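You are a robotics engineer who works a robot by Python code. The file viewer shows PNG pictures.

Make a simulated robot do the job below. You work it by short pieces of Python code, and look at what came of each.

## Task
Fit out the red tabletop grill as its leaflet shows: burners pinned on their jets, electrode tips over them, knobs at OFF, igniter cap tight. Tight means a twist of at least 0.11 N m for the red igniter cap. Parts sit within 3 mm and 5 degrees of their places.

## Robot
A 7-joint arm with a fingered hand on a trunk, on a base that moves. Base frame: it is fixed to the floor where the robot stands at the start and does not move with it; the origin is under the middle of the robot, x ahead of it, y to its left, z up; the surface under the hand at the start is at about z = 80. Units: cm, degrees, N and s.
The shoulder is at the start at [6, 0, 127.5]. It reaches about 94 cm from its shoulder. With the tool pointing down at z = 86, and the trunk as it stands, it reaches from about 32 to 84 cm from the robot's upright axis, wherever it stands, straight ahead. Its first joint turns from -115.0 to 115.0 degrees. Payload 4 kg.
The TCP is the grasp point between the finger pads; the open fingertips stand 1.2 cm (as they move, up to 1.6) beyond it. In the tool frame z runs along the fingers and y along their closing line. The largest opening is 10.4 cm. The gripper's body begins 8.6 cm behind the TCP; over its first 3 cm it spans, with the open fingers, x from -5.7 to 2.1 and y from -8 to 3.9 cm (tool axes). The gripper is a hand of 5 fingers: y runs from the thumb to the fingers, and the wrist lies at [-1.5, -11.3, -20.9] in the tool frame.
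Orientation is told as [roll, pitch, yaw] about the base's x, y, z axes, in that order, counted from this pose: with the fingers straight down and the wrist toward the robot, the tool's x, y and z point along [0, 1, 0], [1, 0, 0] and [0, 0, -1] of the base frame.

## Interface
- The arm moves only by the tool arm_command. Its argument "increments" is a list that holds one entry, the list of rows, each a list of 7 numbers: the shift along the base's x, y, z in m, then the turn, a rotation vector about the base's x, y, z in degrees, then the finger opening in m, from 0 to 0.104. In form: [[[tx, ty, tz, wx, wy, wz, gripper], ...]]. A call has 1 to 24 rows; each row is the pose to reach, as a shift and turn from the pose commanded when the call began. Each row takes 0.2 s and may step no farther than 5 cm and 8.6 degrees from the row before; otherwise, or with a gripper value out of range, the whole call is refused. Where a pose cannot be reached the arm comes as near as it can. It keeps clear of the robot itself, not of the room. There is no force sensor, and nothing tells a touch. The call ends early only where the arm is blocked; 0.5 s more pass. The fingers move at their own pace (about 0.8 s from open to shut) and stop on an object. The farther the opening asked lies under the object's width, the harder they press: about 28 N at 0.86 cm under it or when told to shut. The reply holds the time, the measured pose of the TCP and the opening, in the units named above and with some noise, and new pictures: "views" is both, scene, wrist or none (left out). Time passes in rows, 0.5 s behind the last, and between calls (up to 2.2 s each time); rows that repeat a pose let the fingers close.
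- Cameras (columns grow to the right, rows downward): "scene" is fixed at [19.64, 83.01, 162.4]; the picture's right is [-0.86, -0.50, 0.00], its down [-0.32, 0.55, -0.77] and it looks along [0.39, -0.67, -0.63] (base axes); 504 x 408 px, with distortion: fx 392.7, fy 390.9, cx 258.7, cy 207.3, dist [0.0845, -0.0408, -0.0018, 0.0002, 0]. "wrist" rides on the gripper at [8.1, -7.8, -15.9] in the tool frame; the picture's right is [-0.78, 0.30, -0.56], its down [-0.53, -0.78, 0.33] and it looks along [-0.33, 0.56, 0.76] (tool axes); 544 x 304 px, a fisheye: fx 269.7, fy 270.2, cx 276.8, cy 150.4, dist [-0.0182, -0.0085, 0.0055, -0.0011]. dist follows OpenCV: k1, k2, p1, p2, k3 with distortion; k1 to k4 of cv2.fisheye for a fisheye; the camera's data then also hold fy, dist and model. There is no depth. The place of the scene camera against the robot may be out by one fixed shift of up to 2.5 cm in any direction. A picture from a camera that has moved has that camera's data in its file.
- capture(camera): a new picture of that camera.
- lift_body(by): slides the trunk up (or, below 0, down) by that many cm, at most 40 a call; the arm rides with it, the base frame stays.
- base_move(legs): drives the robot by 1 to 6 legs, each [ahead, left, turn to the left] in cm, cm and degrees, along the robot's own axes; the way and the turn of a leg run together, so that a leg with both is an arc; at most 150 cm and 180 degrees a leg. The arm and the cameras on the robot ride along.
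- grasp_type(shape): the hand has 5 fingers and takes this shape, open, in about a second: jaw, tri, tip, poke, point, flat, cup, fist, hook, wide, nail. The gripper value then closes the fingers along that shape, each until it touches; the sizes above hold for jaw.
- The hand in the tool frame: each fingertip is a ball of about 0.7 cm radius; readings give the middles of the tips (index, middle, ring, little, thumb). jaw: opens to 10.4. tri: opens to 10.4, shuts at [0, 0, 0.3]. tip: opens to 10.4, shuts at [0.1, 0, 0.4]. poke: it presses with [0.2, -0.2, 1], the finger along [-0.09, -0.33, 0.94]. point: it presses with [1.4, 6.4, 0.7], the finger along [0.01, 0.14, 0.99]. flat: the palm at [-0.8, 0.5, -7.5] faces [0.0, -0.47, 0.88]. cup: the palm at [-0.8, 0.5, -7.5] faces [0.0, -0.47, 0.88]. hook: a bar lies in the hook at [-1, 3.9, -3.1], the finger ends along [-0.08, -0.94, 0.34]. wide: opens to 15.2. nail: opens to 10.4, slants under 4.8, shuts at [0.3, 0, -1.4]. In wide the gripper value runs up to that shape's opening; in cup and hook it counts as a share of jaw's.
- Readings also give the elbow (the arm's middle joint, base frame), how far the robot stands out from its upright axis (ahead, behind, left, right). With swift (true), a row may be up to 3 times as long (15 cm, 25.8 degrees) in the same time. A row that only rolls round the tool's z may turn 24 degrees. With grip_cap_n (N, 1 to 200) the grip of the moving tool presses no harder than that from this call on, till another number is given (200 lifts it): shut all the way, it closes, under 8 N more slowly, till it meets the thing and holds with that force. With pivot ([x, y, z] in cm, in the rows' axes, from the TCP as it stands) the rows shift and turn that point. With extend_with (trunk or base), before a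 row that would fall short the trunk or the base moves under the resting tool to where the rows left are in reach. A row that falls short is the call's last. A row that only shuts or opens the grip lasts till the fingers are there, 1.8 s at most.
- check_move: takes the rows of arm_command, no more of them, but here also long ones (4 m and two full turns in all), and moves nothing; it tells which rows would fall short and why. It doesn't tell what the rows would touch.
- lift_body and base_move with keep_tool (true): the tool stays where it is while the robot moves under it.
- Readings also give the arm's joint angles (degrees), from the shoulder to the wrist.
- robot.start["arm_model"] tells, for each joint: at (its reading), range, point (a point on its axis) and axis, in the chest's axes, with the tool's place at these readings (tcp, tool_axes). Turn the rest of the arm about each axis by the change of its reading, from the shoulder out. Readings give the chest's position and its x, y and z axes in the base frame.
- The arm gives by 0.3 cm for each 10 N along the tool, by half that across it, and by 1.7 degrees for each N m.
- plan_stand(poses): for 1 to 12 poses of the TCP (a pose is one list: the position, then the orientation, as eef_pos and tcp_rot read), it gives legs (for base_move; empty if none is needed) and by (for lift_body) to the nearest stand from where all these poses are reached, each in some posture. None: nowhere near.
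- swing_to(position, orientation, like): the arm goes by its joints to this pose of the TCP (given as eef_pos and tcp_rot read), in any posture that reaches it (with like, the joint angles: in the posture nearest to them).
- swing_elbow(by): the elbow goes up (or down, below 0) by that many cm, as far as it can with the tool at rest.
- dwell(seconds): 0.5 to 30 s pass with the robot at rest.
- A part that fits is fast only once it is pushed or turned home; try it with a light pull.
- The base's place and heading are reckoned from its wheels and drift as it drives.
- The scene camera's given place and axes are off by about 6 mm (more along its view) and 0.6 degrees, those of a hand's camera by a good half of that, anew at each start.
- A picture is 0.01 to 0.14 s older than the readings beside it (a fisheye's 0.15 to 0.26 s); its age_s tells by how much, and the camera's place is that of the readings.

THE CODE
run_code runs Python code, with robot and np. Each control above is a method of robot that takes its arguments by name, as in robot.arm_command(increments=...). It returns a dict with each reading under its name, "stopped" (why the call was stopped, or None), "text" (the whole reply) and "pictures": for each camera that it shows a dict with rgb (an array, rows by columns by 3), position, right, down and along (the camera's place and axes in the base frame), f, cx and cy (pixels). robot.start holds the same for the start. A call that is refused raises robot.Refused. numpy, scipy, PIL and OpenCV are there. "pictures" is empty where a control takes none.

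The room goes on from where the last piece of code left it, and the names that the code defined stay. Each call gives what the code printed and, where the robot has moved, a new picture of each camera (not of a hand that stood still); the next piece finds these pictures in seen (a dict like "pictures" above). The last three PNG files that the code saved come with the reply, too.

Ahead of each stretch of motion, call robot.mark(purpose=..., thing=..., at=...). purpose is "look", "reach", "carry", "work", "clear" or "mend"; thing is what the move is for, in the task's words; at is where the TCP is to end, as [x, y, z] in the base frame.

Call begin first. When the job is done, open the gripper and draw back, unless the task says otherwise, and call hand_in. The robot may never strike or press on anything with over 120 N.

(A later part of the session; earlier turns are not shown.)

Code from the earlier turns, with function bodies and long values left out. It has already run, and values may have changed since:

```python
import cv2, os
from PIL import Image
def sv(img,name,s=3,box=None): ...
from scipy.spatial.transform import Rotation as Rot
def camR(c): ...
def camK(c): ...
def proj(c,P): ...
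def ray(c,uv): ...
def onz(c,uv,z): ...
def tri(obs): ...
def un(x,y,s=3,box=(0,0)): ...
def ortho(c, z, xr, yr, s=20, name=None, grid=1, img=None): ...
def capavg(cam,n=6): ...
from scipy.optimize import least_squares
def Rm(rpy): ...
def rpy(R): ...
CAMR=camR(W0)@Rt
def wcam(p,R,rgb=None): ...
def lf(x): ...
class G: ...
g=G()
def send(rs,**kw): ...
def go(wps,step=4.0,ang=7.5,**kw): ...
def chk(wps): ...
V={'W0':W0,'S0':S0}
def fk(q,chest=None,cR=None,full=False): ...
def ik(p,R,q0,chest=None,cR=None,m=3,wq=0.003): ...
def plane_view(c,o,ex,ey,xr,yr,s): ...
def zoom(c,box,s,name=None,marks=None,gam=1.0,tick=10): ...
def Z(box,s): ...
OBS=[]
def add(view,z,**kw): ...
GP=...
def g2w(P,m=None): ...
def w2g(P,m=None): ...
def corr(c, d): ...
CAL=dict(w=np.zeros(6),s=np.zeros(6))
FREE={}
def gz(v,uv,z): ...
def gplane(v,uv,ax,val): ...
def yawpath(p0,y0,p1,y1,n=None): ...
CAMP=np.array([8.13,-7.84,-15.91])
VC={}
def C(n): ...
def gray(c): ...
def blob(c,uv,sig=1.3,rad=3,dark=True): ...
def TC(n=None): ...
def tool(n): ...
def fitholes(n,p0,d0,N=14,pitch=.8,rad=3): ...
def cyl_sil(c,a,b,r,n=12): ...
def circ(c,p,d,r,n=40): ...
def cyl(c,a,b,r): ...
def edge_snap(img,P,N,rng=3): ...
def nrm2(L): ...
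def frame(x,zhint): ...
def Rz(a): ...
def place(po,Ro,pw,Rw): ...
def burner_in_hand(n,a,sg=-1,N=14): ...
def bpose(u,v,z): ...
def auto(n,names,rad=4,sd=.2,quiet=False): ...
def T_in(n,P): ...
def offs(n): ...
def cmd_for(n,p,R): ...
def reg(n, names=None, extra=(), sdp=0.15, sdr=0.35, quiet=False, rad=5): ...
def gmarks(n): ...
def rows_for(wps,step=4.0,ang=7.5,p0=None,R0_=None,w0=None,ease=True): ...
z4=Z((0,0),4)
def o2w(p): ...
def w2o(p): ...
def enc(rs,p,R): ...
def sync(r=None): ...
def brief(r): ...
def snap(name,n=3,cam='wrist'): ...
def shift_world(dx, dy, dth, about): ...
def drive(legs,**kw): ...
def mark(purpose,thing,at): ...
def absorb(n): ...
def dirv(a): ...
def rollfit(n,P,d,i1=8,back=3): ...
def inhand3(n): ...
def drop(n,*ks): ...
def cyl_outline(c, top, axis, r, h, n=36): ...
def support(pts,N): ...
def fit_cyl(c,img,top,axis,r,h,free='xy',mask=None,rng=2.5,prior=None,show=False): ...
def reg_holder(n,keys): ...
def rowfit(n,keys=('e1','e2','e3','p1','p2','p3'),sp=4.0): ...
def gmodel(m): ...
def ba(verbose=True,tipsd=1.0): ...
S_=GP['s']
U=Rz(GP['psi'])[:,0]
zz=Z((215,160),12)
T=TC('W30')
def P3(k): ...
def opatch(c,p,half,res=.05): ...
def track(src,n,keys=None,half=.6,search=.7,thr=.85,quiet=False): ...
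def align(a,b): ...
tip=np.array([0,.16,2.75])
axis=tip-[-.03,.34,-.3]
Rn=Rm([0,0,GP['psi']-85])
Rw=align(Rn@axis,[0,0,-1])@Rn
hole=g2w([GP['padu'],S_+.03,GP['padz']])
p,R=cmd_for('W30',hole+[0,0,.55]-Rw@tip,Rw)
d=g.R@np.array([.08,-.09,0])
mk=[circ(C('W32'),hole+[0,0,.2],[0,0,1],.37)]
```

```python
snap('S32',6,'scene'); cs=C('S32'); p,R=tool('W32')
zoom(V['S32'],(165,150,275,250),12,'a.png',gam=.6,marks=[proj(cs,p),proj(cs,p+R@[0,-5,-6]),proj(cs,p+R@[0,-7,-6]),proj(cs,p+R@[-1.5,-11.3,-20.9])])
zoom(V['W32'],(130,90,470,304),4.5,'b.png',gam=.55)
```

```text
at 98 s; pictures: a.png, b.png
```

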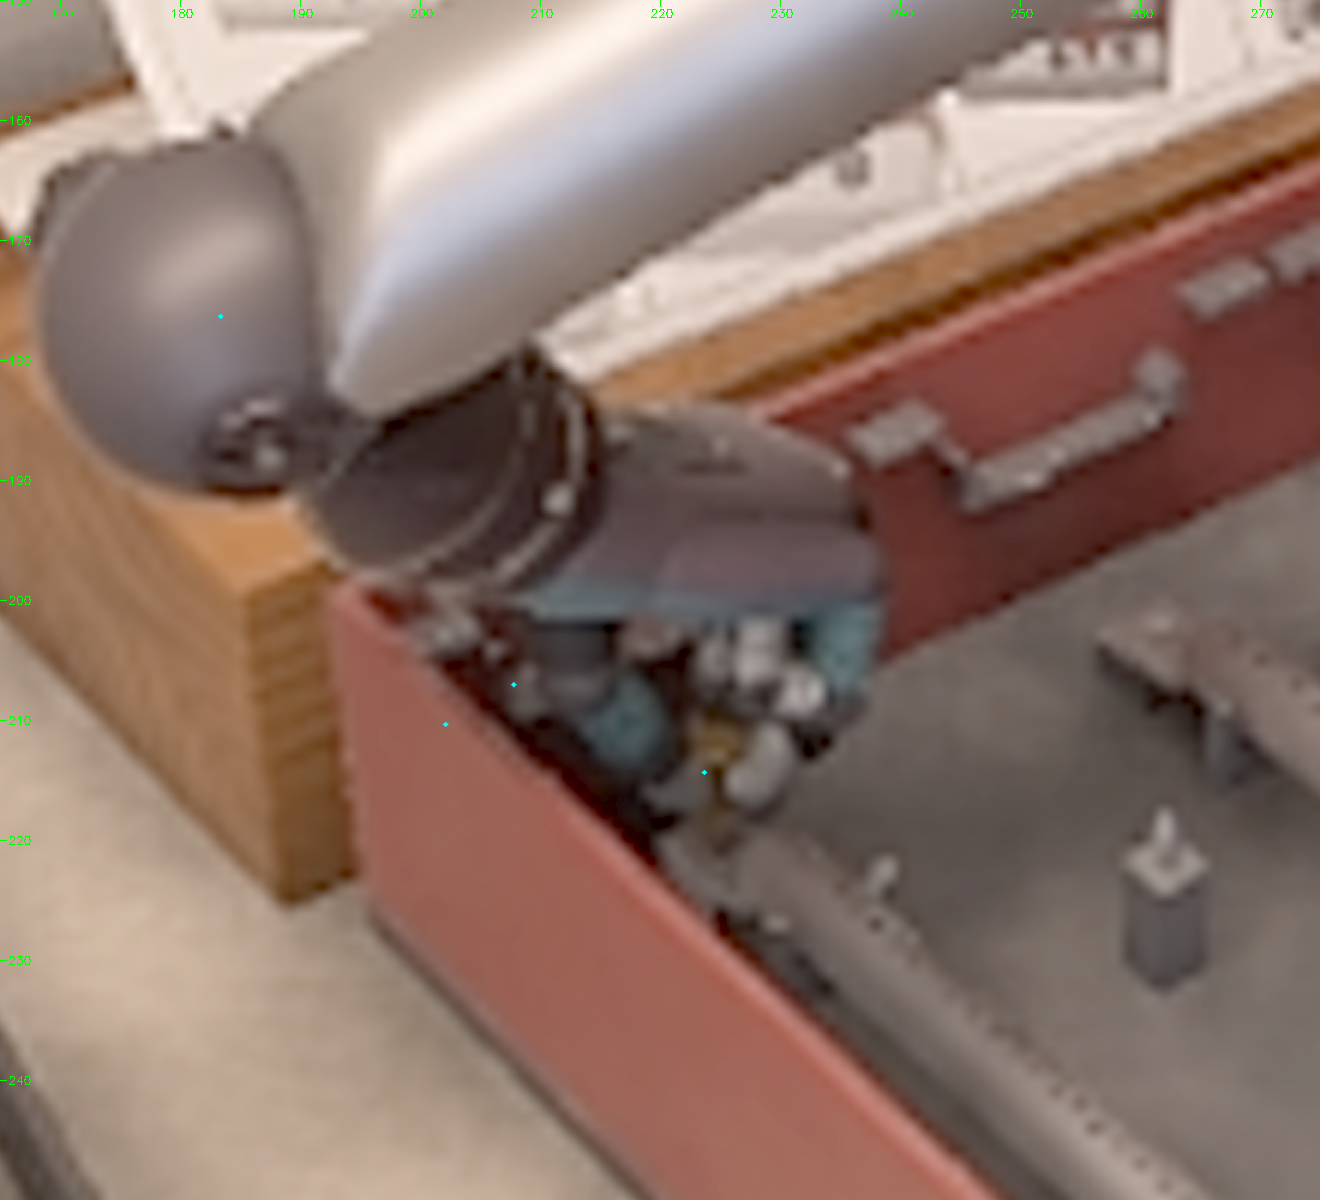

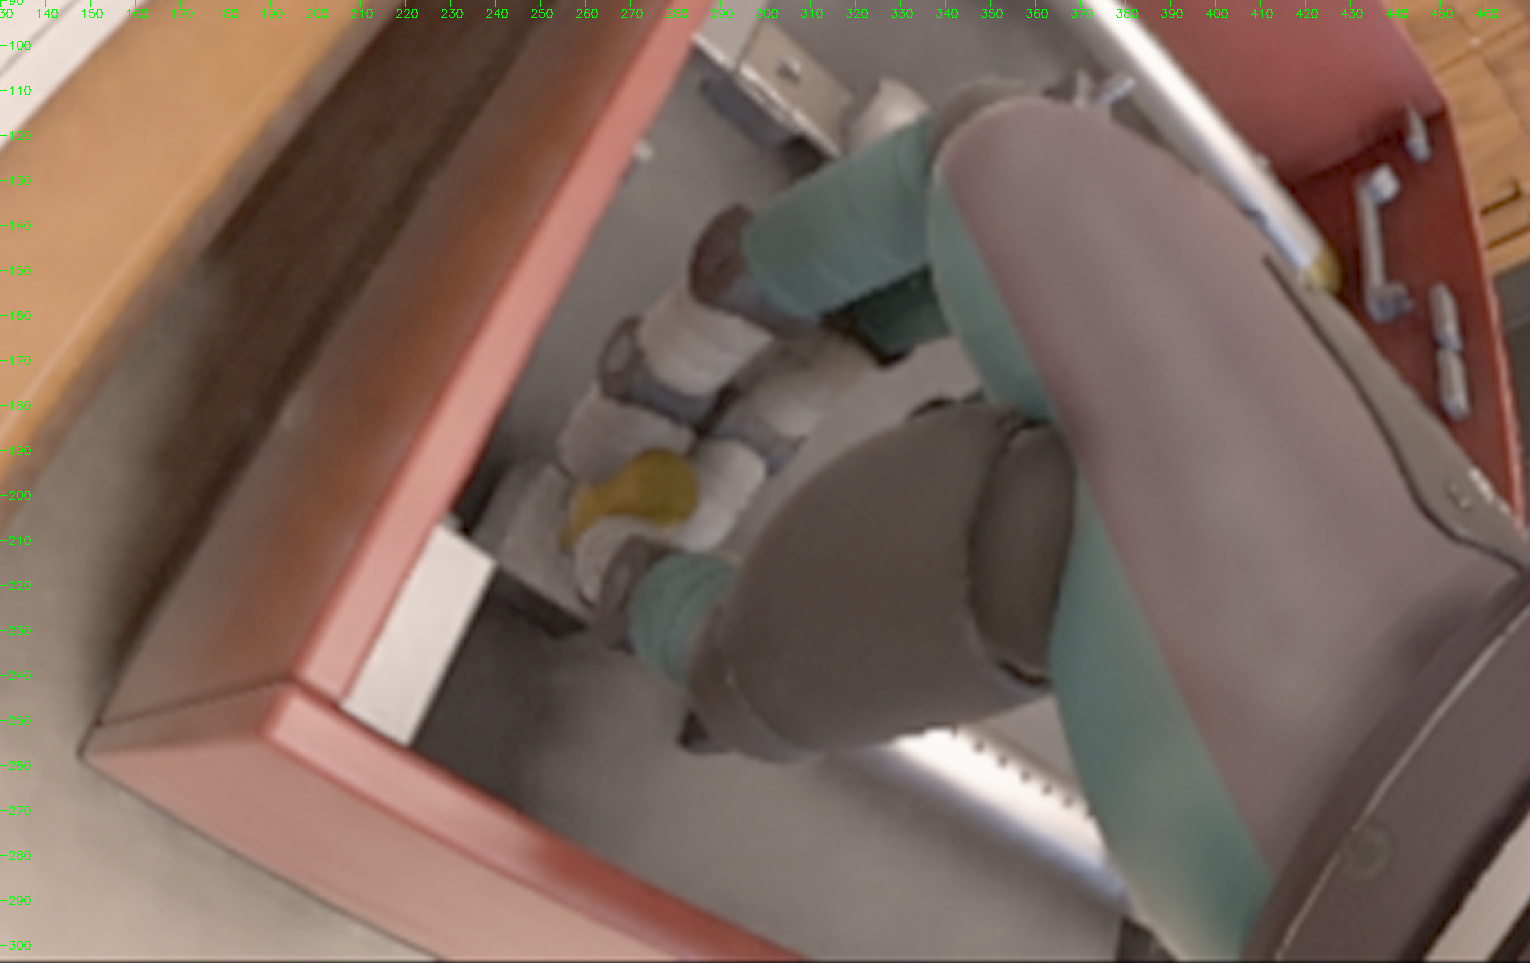

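```python
def pinview(n,src):
    snap(n); VC[n]=VC[src[-1]].copy(); track(src,n,quiet=True); 
    import io,contextlib
    with contextlib.redirect_stdout(io.StringIO()): reg(n)
    print(n,'hole in tool',T_in(n,hole),'offs',offs(n)[0],np.array(g.last['fingertips'])[[0,1,4]].tolist())
def pinshow(ns,name='a.png',box=(235,182,293,232),s=9):
    Image.fromarray(np.hstack([zoom(V[n],box,s,gam=.55,marks=[circ(C(n),hole+[0,0,.2],[0,0,1],.37)]) for n in ns])).save(name)
d=g.R@np.array([-.17,.02,0]); d[2]=0
go([(g.p+d+[0,0,.55],None,0,.5)]); pinview('W33',['W30','W32'])
go([(g.p+[0,0,-.7],None,0,.3)]); pinview('W34',['W30','W33']); pinshow(['W32','W33','W34'])
```

```text
t 99.2 pos [72.22  9.81 86.73] rot [  -0.6   -3.2 -107. ] w 0.38 | cmd [72.27  9.76 86.57] [  -0.4   -3.3 -107.1] | q [-14.9, 98.2, 50.7, 33.8, -78.3, 98.2, 153.9] 
W33 hole in tool [0.021 0.237 2.748] offs [ 0.12  -0.275 -0.077] [[1.08, 1.08, 0.42], [-0.94, 0.79, 0.45], [0.16, -0.7, 0.16]]
t 100.6 pos [72.05  9.84 85.88] rot [  -0.9   -3.3 -106.9] w 0.48 | cmd [72.27  9.76 85.87] [  -0.4   -3.3 -107.1] | q [-15.5, 99.2, 50.5, 32.5, -78.1, 98.0, 153.4] 
W34 hole in tool [0.052 0.247 2.148] offs [ 0.163 -0.268 -0.178] [[1.21, 1.12, 0.41], [-0.75, 0.81, 0.29], [0.06, -0.69, 0.1]]
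at 101 s; pictures: scene, wrist, a.png
```

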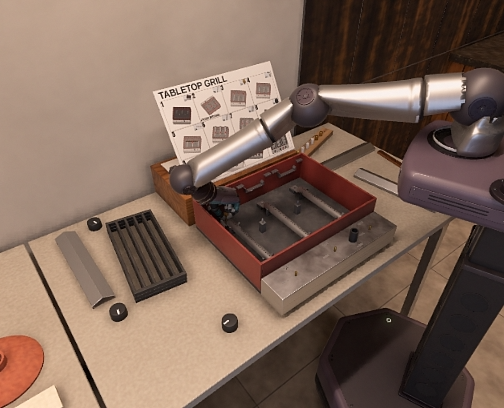

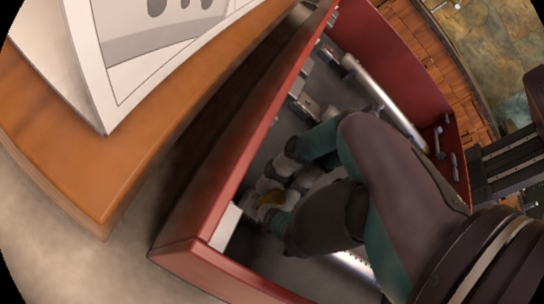

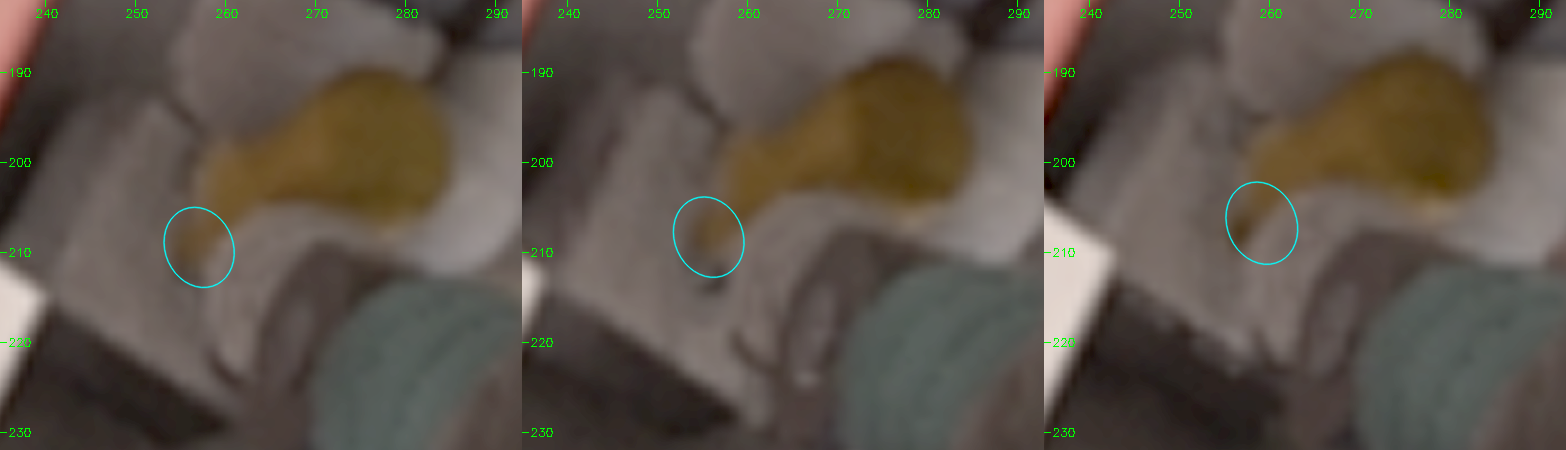

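```python
go([(g.p+[0,0,-.95],None,0,.3)]); pinview('W35',['W30','W34']); pinshow(['W34','W35'],s=12); print(g.last['fingertips'])
```

```text
t 101.9 pos [72.11  9.74 85.11] rot [  -0.8   -3.5 -107. ] w 0.47 | cmd [72.27  9.76 84.92] [  -0.4   -3.3 -107.1] | q [-16.3, 100.3, 50.2, 30.5, -78.0, 97.8, 152.6] 
W35 hole in tool [0.253 0.243 1.631] offs [ 0.365 -0.301 -0.615] [[1.06, 1.15, 0.39], [-0.82, 0.74, 0.31], [-0.03, -0.68, 0.04]]
[[1.06, 1.15, 0.39], [-0.82, 0.74, 0.31], [-2.49, -0.46, -6.52], [-3.66, -0.49, -7.17], [-0.03, -0.68, 0.04]]
at 102 s; pictures: scene, wrist, a.png
```

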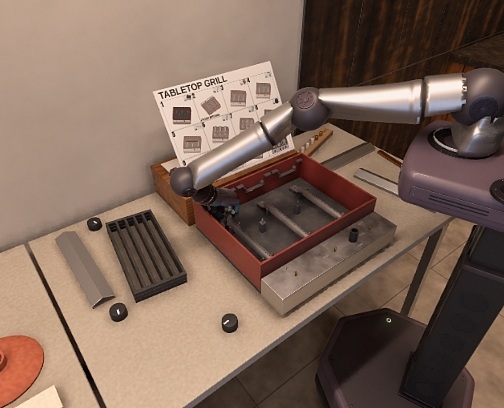

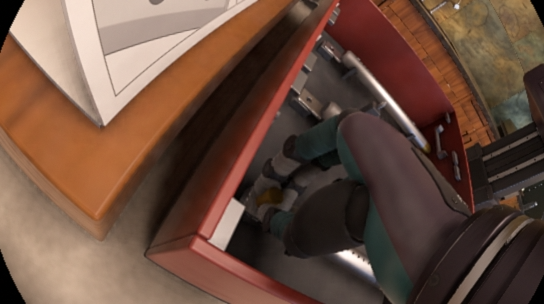

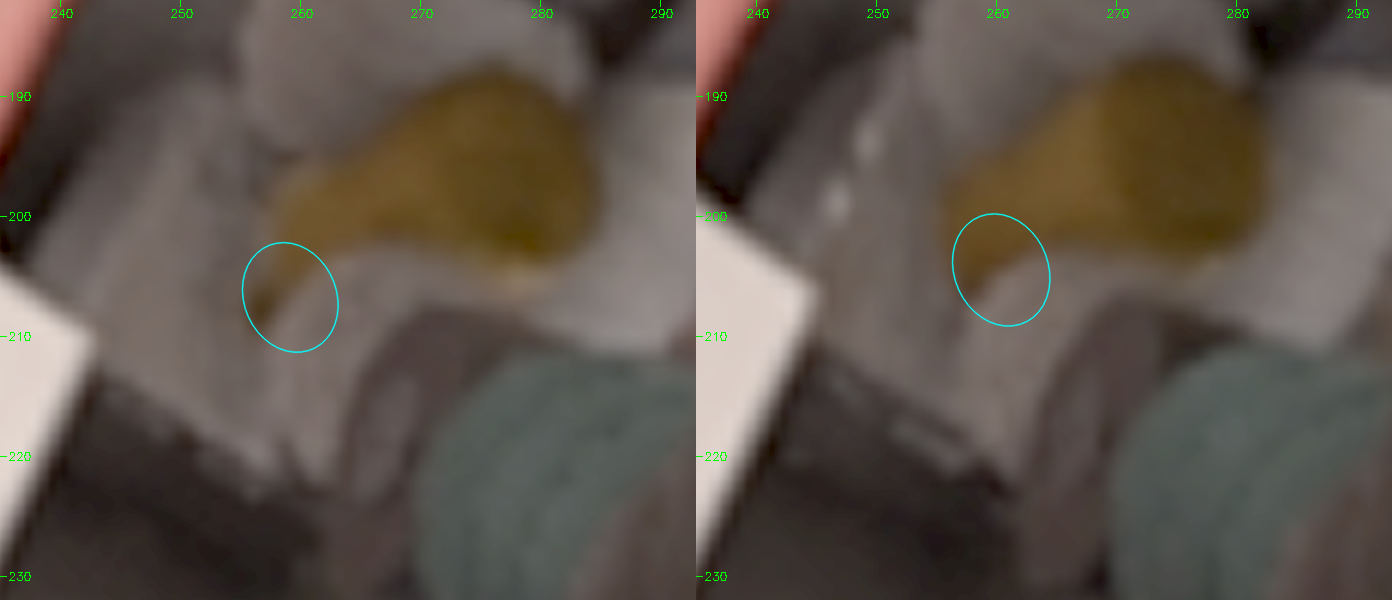

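```python
go([(g.p+[0,0,.75],None,0,.5)]); pinview('W36',['W30','W35']); pinshow(['W35','W36'],s=12)
```

```text
t 102.6 pos [72.07  9.93 85.27] rot [  -1.    -3.3 -106.9] w 0.42 | cmd [72.27  9.76 85.67] [  -0.4   -3.3 -107.1] | q [-15.8, 99.7, 50.1, 31.7, -77.8, 97.5, 153.1] 
W36 hole in tool [0.228 0.314 1.492] offs [ 0.322 -0.349  0.278] [[1.01, 1.16, 0.51], [-0.89, 0.72, 0.43], [-0.03, -0.68, 0.04]]
at 103 s; pictures: scene, wrist, a.png
```

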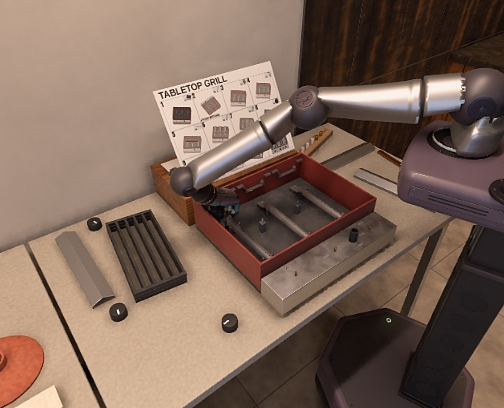

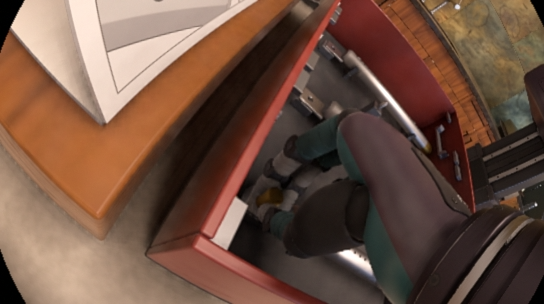

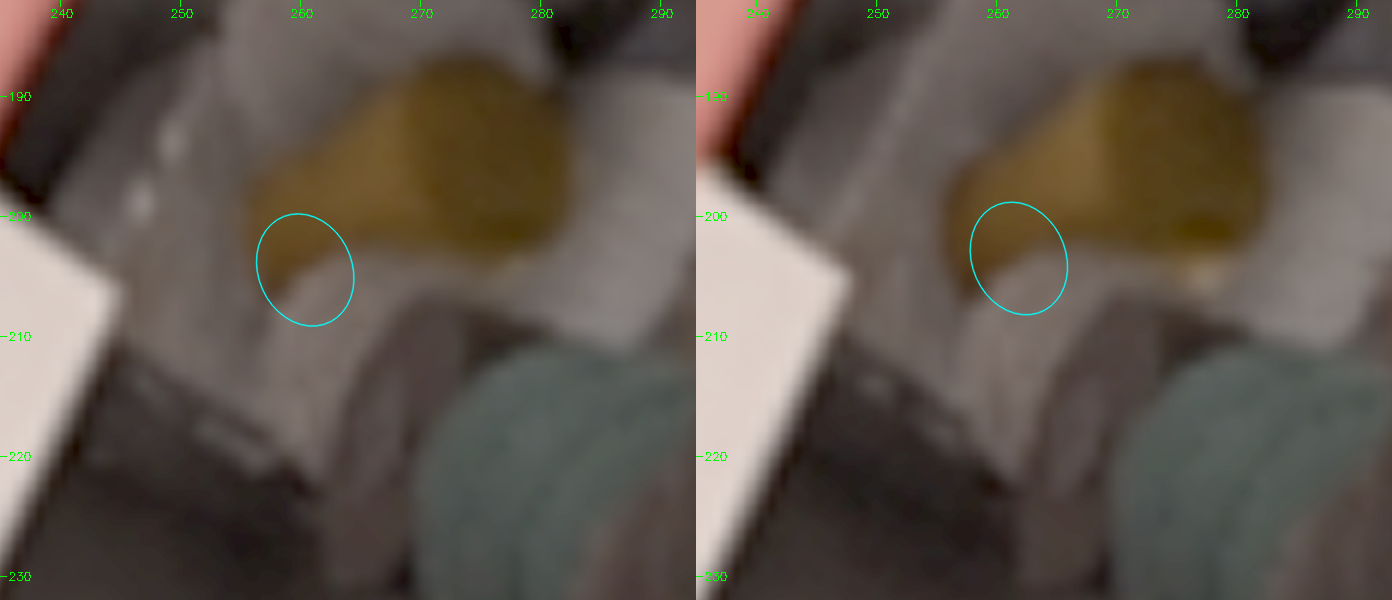

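```python
def dwell(s=.5):
    r=robot.dwell(seconds=s); g.last=r; brief(r); return r
dwell(); pinview('W37',['W30','W36']); pinshow(['W36','W37'],s=12)
```

```text
t 103.1 pos [72.07  9.93 85.28] rot [  -0.9   -3.3 -106.9] w 0.39 | cmd [72.27  9.76 85.67] [  -0.4   -3.3 -107.1] | q [-15.7, 99.7, 50.1, 31.9, -77.7, 97.5, 153.2] 
W37 hole in tool [0.216 0.316 1.508] offs [ 0.314 -0.346  0.261] [[1.01, 1.16, 0.51], [-0.89, 0.72, 0.43], [-0.02, -0.67, 0.16]]
at 103 s; pictures: scene, wrist, a.png
```

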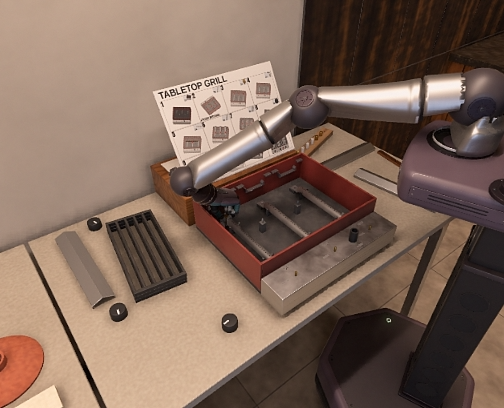

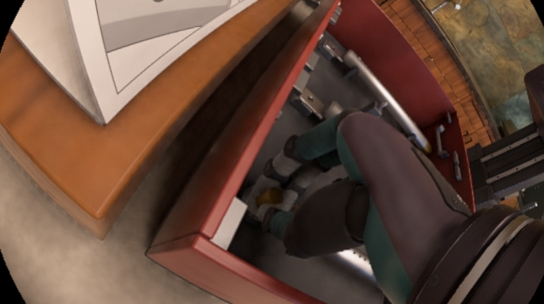

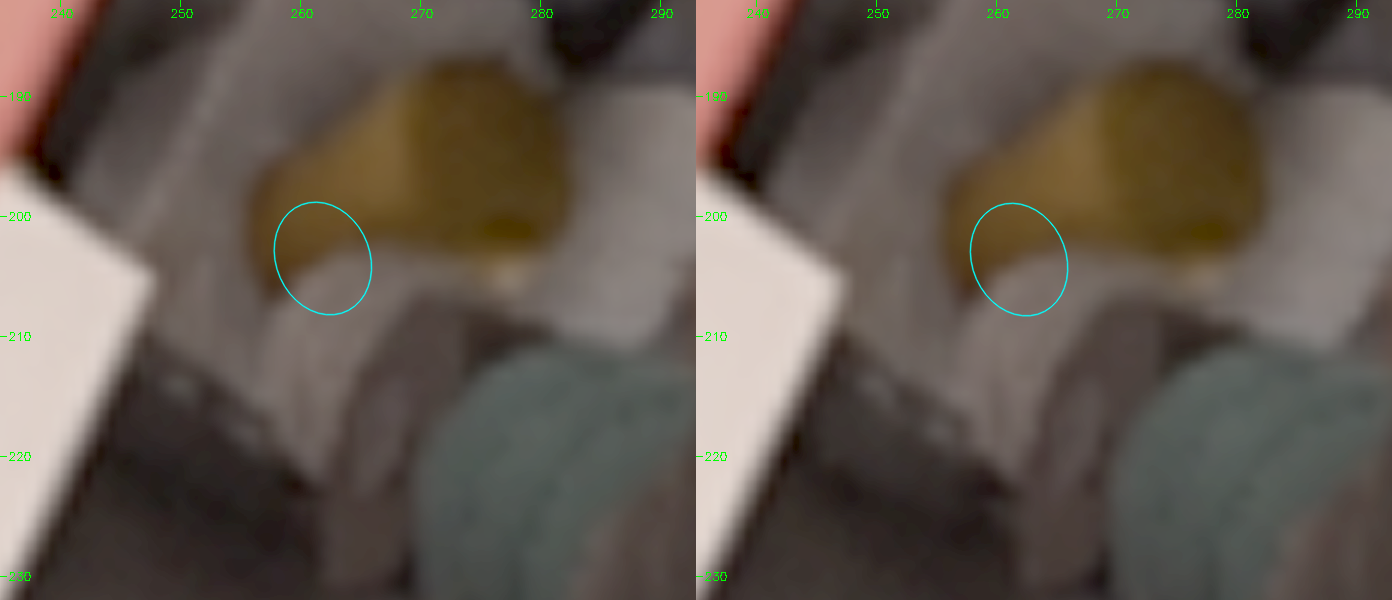

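```python
mark('clear','first pin',g.p+[0,0,8])
go([(g.p+[0,0,-.35],None,0)][:0]+[(g.p+[-.1,.1,-.35],None,2.6)])
pg=g2w([1.8,-S_,85.3]); Rg=Rm([0,0,GP['psi']-90])
mark('mend','right burner',pg)
go([(g.p+[0,0,2.5],None,2.8,1.3),(g2w([7,12,93.5]),Rg,3.4),(g2w([2.5,-8,93.5]),Rg,3.6),(pg+[0,0,4],Rg,3.6)]); snap('W38'); snap('S38',cam='scene')
VC['W38']=np.zeros(6); track(['W24','W25','W30','W20'],'W38'); reg('W38')
zoom(V['W38'],(0,0,400,304),4,'a.png',marks=gmarks('W38'),gam=.7); zoom(V['S38'],(200,190,260,240),14,'b.png',gam=.6,marks=cyl(C('S38'),hole+[0,0,.2],hole+[0,0,2],.65))
```

```text
t 104.7 pos [72.22  9.86 85.25] rot [  -0.5   -3.2 -107. ] w 2.77 | cmd [72.17  9.86 85.32] [  -0.4   -3.3 -107.1] | q [-16.0, 99.8, 49.9, 31.4, -77.8, 97.4, 153.3] 
t 108.3 pos [ 53.27 -13.22  89.39] rot [  -0.3   -0.2 -111.6] w 3.35 | cmd [ 53.36 -13.02  89.3 ] [   0.     0.  -111.8] | q [0.0, 63.1, 10.8, 106.3, -59.0, 50.8, 172.4] 
tracked {'padR': 0.94, 'gBR3': 0.96, 'gBR2': 0.9, 'gBR0': 0.97, 'gBM3': 0.97, 'rRr': 0.86}
W38 reg [ 0.09 -0.08 -0.05 -0.19 -0.01 -0.36] res {'padR': [-2.0, 1.0], 'gBR3': [-0.2, 1.1], 'gBR2': [0.2, -0.5], 'gBR0': [0.1, -0.3], 'gBM3': [-0.1, 0.3], 'rRr': [1.4, -1.2]} offs [ 0.22 -0.06 -0.29] [-0.4  -0.59 -0.35]
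at 108 s; pictures: scene, wrist, a.png, b.png
```

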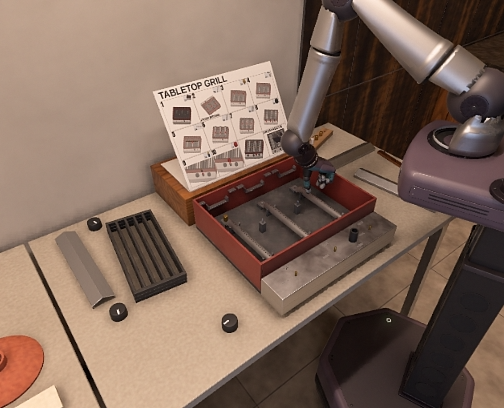

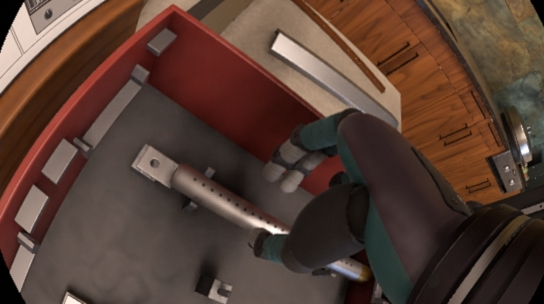

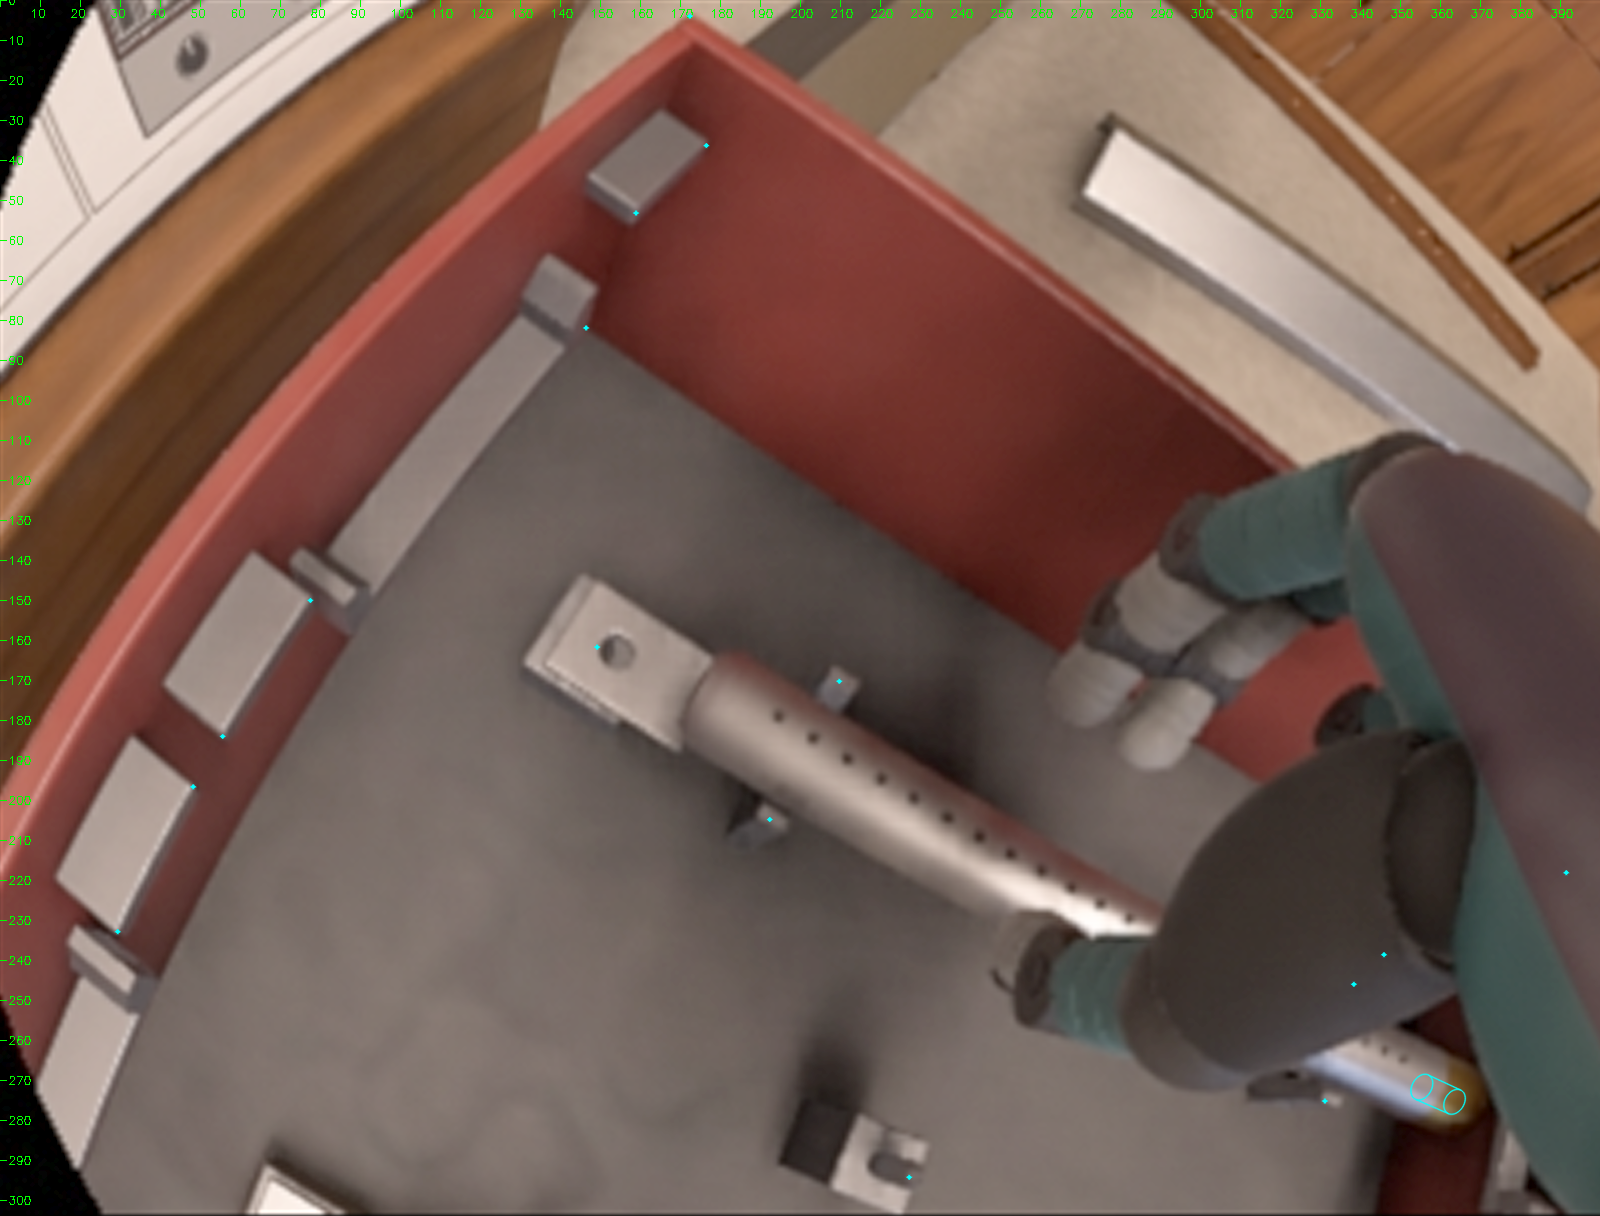

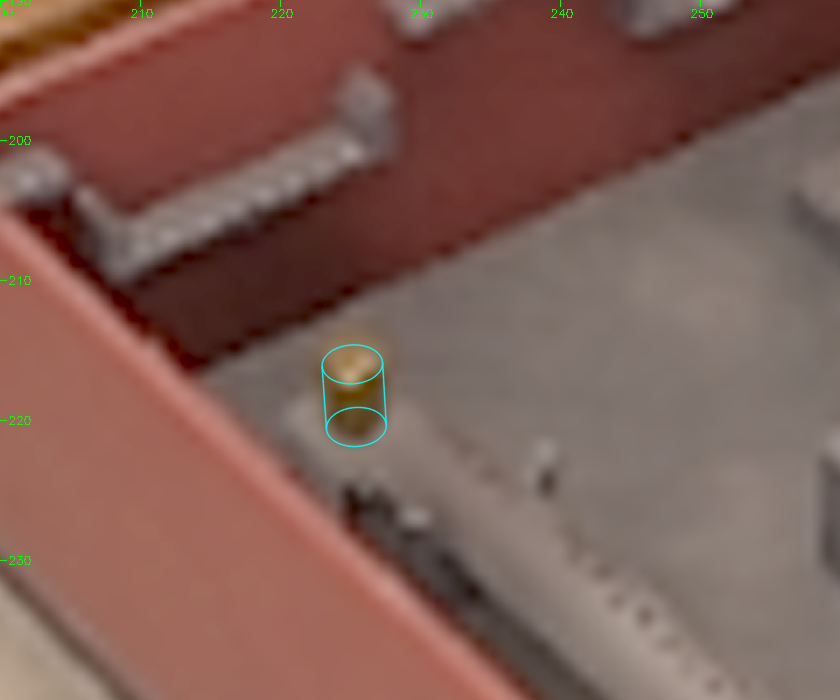

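```python
drop('W38','padR','rRr'); drop('W25','padR'); add('W38',z4,rRl=(770,818,.4),pegR=(912,1173,.5),fRl=(1331,1099,.5)); reg('W38')
th=gz('W38',z4(617,652),GP['padz']+.2); print('tab hole',th,'want',GP['padu'],-S_)
P,d,ob=fitholes('W38',onz(TC('W38'),z4(779,716),3.4),[-1,0,0],N=11,rad=2); p,R=tool('W38'); print(w2g(p+R@P[0]),w2g(p+R@P[-1]))
ax=w2g(p+R@P[6]); pk,Rk=cmd_for('W38',g2w([1.8,ax[1],85.35]),Rg)
w=[(pk,Rk,3.5,1.4)]; chk(w); go(w); go([(None,None,0)],grip_cap_n=15); dwell(); snap('W39'); VC['W39']=VC['W38'].copy(); track('W38','W39'); reg('W39')
zoom(V['W39'],(110,90,230,190),10,'a.png',gam=.8,marks=[circ(C('W39'),g2w([GP['padu'],-S_,GP['padz']+.2]),[0,0,1],.37)])
```

```text
W38 reg [ 0.12 -0.03 -0.   -0.21 -0.19 -0.12] res {'gBR3': [-0.3, 0.7], 'gBR2': [0.1, -0.9], 'gBR0': [0.1, -0.4], 'gBM3': [-0.1, 0.3], 'rRl': [0.4, -0.0], 'pegR': [0.1, 0.7], 'fRl': [-0.5, -0.1]} offs [ 0.21 -0.09 -0.21] [-0.32 -0.33 -0.21]
tab hole [ 10.269 -14.035  84.121] want 10.681156625631022 -13.982668492867585
W38 holes 11 first [5.37 0.02 3.28] last [-2.63  0.02  3.38] dir [-1.    -0.     0.012] rms 0.08
[  6.918 -13.963  86.199] [ -1.082 -13.99   86.159]
every row is in reach
fingertips at the last pose, as now bent (base frame): [[53.5, -15.7, 84.7], [51.9, -15.1, 84.7], [51.5, -11.5, 90.6], [50.5, -11.0, 91.3], [54.5, -10.8, 84.8]]
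t 109.7 pos [ 53.6  -13.08  85.26] rot [   0.2   -0.2 -111.8] w 3.34 | cmd [ 53.57 -13.11  85.14] [   0.4   -0.2 -112. ] | q [-6.6, 69.4, 3.3, 101.9, -54.6, 44.3, 171.7] 
t 111.4 pos [ 53.55 -13.13  85.19] rot [   0.2   -0.3 -111.8] w 1.58 | cmd [ 53.57 -13.11  85.14] [   0.4   -0.2 -112. ] | q [-6.7, 69.4, 3.2, 101.9, -54.6, 44.3, 171.7] 
t 111.9 pos [ 53.55 -13.13  85.19] rot [   0.2   -0.3 -111.8] w 1.58 | cmd [ 53.57 -13.11  85.14] [   0.4   -0.2 -112. ] | q [-6.7, 69.4, 3.2, 101.9, -54.6, 44.3, 171.7] 
tracked {'gBR2': 0.97, 'gBR0': 0.99, 'gBM3': 0.99, 'rRl': 0.9, 'fRl': 0.85}
W39 reg [ 0.07  0.    0.02  0.04 -0.2  -0.  ] res {'gBR2': [-0.1, -0.2], 'gBR0': [0.3, -0.5], 'gBM3': [-0.1, 0.5], 'rRl': [-0.2, 0.4], 'fRl': [0.0, 0.1]} offs [ 0.13 -0.08 -0.23] [-0.14 -0.19 -0.46]
at 112 s; pictures: scene, wrist, a.png
```

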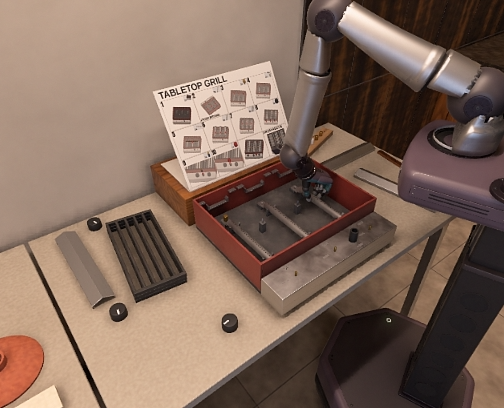

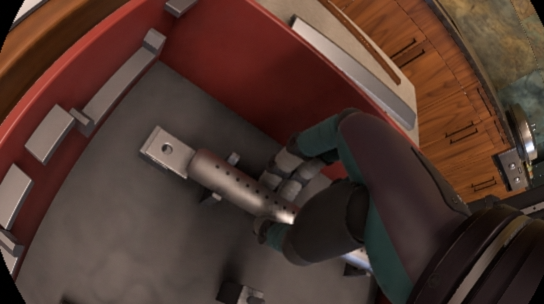

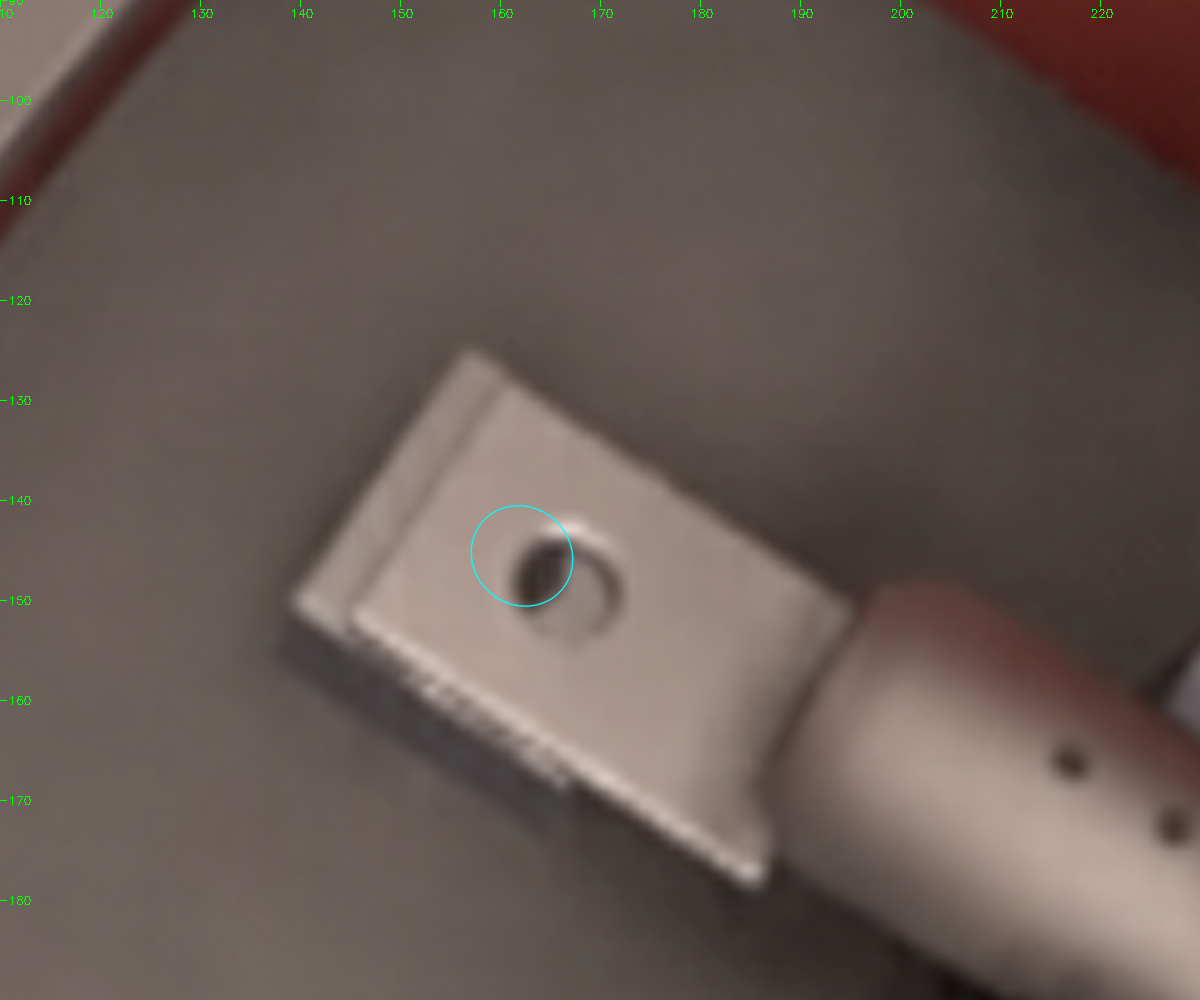

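```python
def go(wps,step=4.0,ang=7.5,hold=0,**kw):
    rs=rows_for(wps,step,ang); return send(rs+[rs[-1]]*hold,**kw)
go([(g.p+U*.45,None,0,.5)],hold=1); snap('W40'); VC['W40']=VC['W39'].copy(); track('W39','W40'); reg('W40')
zoom(V['W40'],(110,90,230,190),10,'a.png',gam=.8,marks=[circ(C('W40'),g2w([GP['padu'],-S_,GP['padz']+.2]),[0,0,1],.37)])
```

```text
t 112.8 pos [ 53.91 -13.22  85.22] rot [   0.2   -0.3 -111.8] w 1.58 | cmd [ 53.99 -13.27  85.14] [   0.4   -0.2 -112. ] | q [-9.9, 69.3, -0.8, 101.4, -49.4, 41.9, 168.0] 
tracked {'gBR2': 0.99, 'gBR0': 0.99, 'gBM3': 0.99, 'rRl': 0.98, 'fRl': 0.91}
W40 reg [ 0.11 -0.01  0.02 -0.02 -0.12 -0.21] res {'gBR2': [-0.2, -0.2], 'gBR0': [0.3, -0.5], 'gBM3': [-0.0, 0.4], 'rRl': [0.1, 0.5], 'fRl': [-0.1, 0.0]} offs [ 0.24 -0.1  -0.22] [-0.25 -0.25 -0.46]
at 113 s; pictures: scene, wrist, a.png
```

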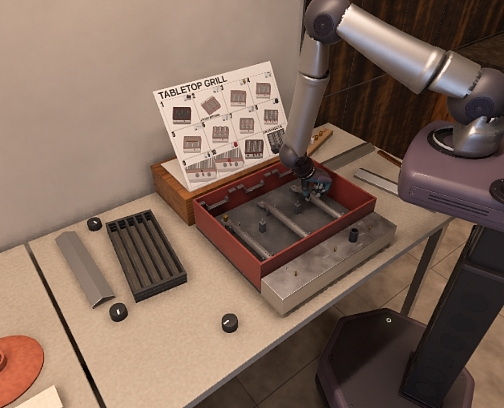

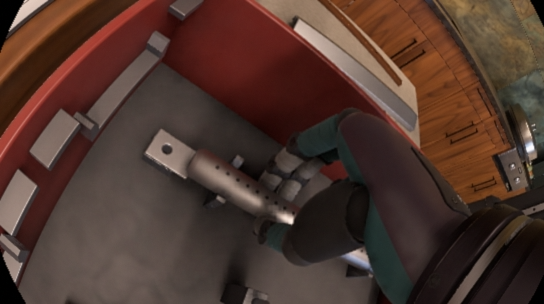

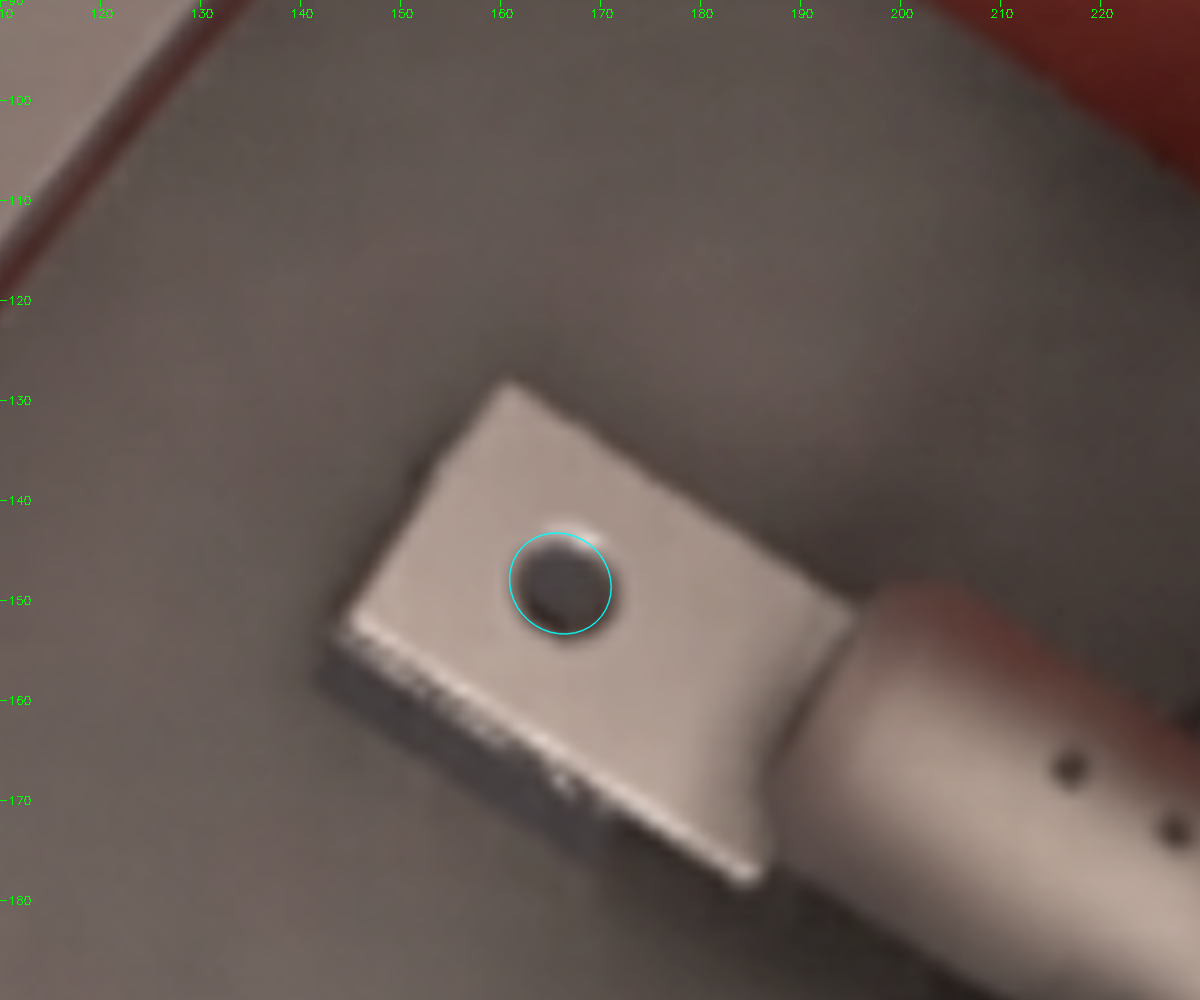

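```python
go([(None,None,3.4)])
p3c,R3c=V['W28']['cmd']; pp=p3c+np.r_[4*dirv(87.6),.1]; mark('reach','second pin',pp)
go([(g.p+[0,0,3],None,3.3,1.5),(g.p+[0,0,11],None,3),((57,-32,98),(0,0,-62),2.8),((65,-51,93),(0,0,-25),2.8),(pp+[0,0,4],R3c,2.8),(pp+[0,0,1.5],R3c,2.8,1.3)],hold=1); snap('W41')
ROW={k:np.r_[np.array([69.9,-40.95])+dirv(-92.4)*4*i,84.0+(.65 if k[0]=='e' else 0)] for i,k in enumerate(['e1','e2','e3','p1','p2','p3'])}
def row_in_tool(n,keys,target):
    c=corr(V[n],CAL['w']); ob=[]
    for k in keys:
        r_,h_={'p':(.65,1.7),'e':(.57,2.4)}[k[0]]; t,a,E,rms=fit_cyl(c,V[n]['rgb'],ROW[k],[0,0,-1],r_,h_,rng=4); ob.append(proj(c,t))
    P=lambda x,ks:np.array([Rz(x[3])@(ROW[k]-ROW[target])+ROW[target]+x[:3] for k in ks])
    r=least_squares(lambda x:np.r_[(proj(c,P(x,keys))-ob).ravel()/.4,x[2]/.2,x[3]/.3],np.zeros(4)); R=camR(V[n]).T@CAMR; p=V[n]['position']-R@CAMP
    t=onz(c,ob[keys.index(target)],ROW[target][2]+r.x[2]); print(n,'row shift',r.x.round(2),'res',(r.fun*.4).round(1),'top in tool',((t-p)@R).round(2)); return (t-p)@R,ob
t,ob=row_in_tool('W41',['e1','e2','e3','p1','p2'],'p2'); zoom(V['W41'],(0,80,330,270),4.5,'a.png',marks=ob,gam=.7)
```

```text
t 114.5 pos [ 53.92 -13.21  85.19] rot [   0.2   -0.2 -111.8] w 3.33 | cmd [ 53.99 -13.27  85.14] [   0.4   -0.2 -112. ] | q [-9.9, 69.3, -0.9, 101.4, -49.4, 41.8, 167.9] 
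t 118.5 pos [ 59.75 -38.33  96.28] rot [ -0.1   0.2 -49.9] w 2.78 | cmd [ 59.67 -38.33  96.33] [  0.    0.  -49.7] | q [-16.4, 85.3, -67.2, 108.3, -51.6, -43.5, 116.9] 
t 121.8 pos [ 69.28 -56.87  85.28] rot [  0.3  -0.3 -14.7] w 2.78 | cmd [ 69.23 -56.92  85.14] [  0.4  -0.1 -14.9] | q [28.6, 104.3, -71.8, 42.9, -53.1, -53.5, 100.7] 
W41 row shift [ 0.07  0.32  0.14 -0.14] res [-0.4 -0.1  0.3 -0.1  0.2  0.3 -0.1  0.1 -0.2 -0.3  0.3 -0.2] top in tool [0.14 0.08 1.11]
at 122 s; pictures: scene, wrist, a.png
```

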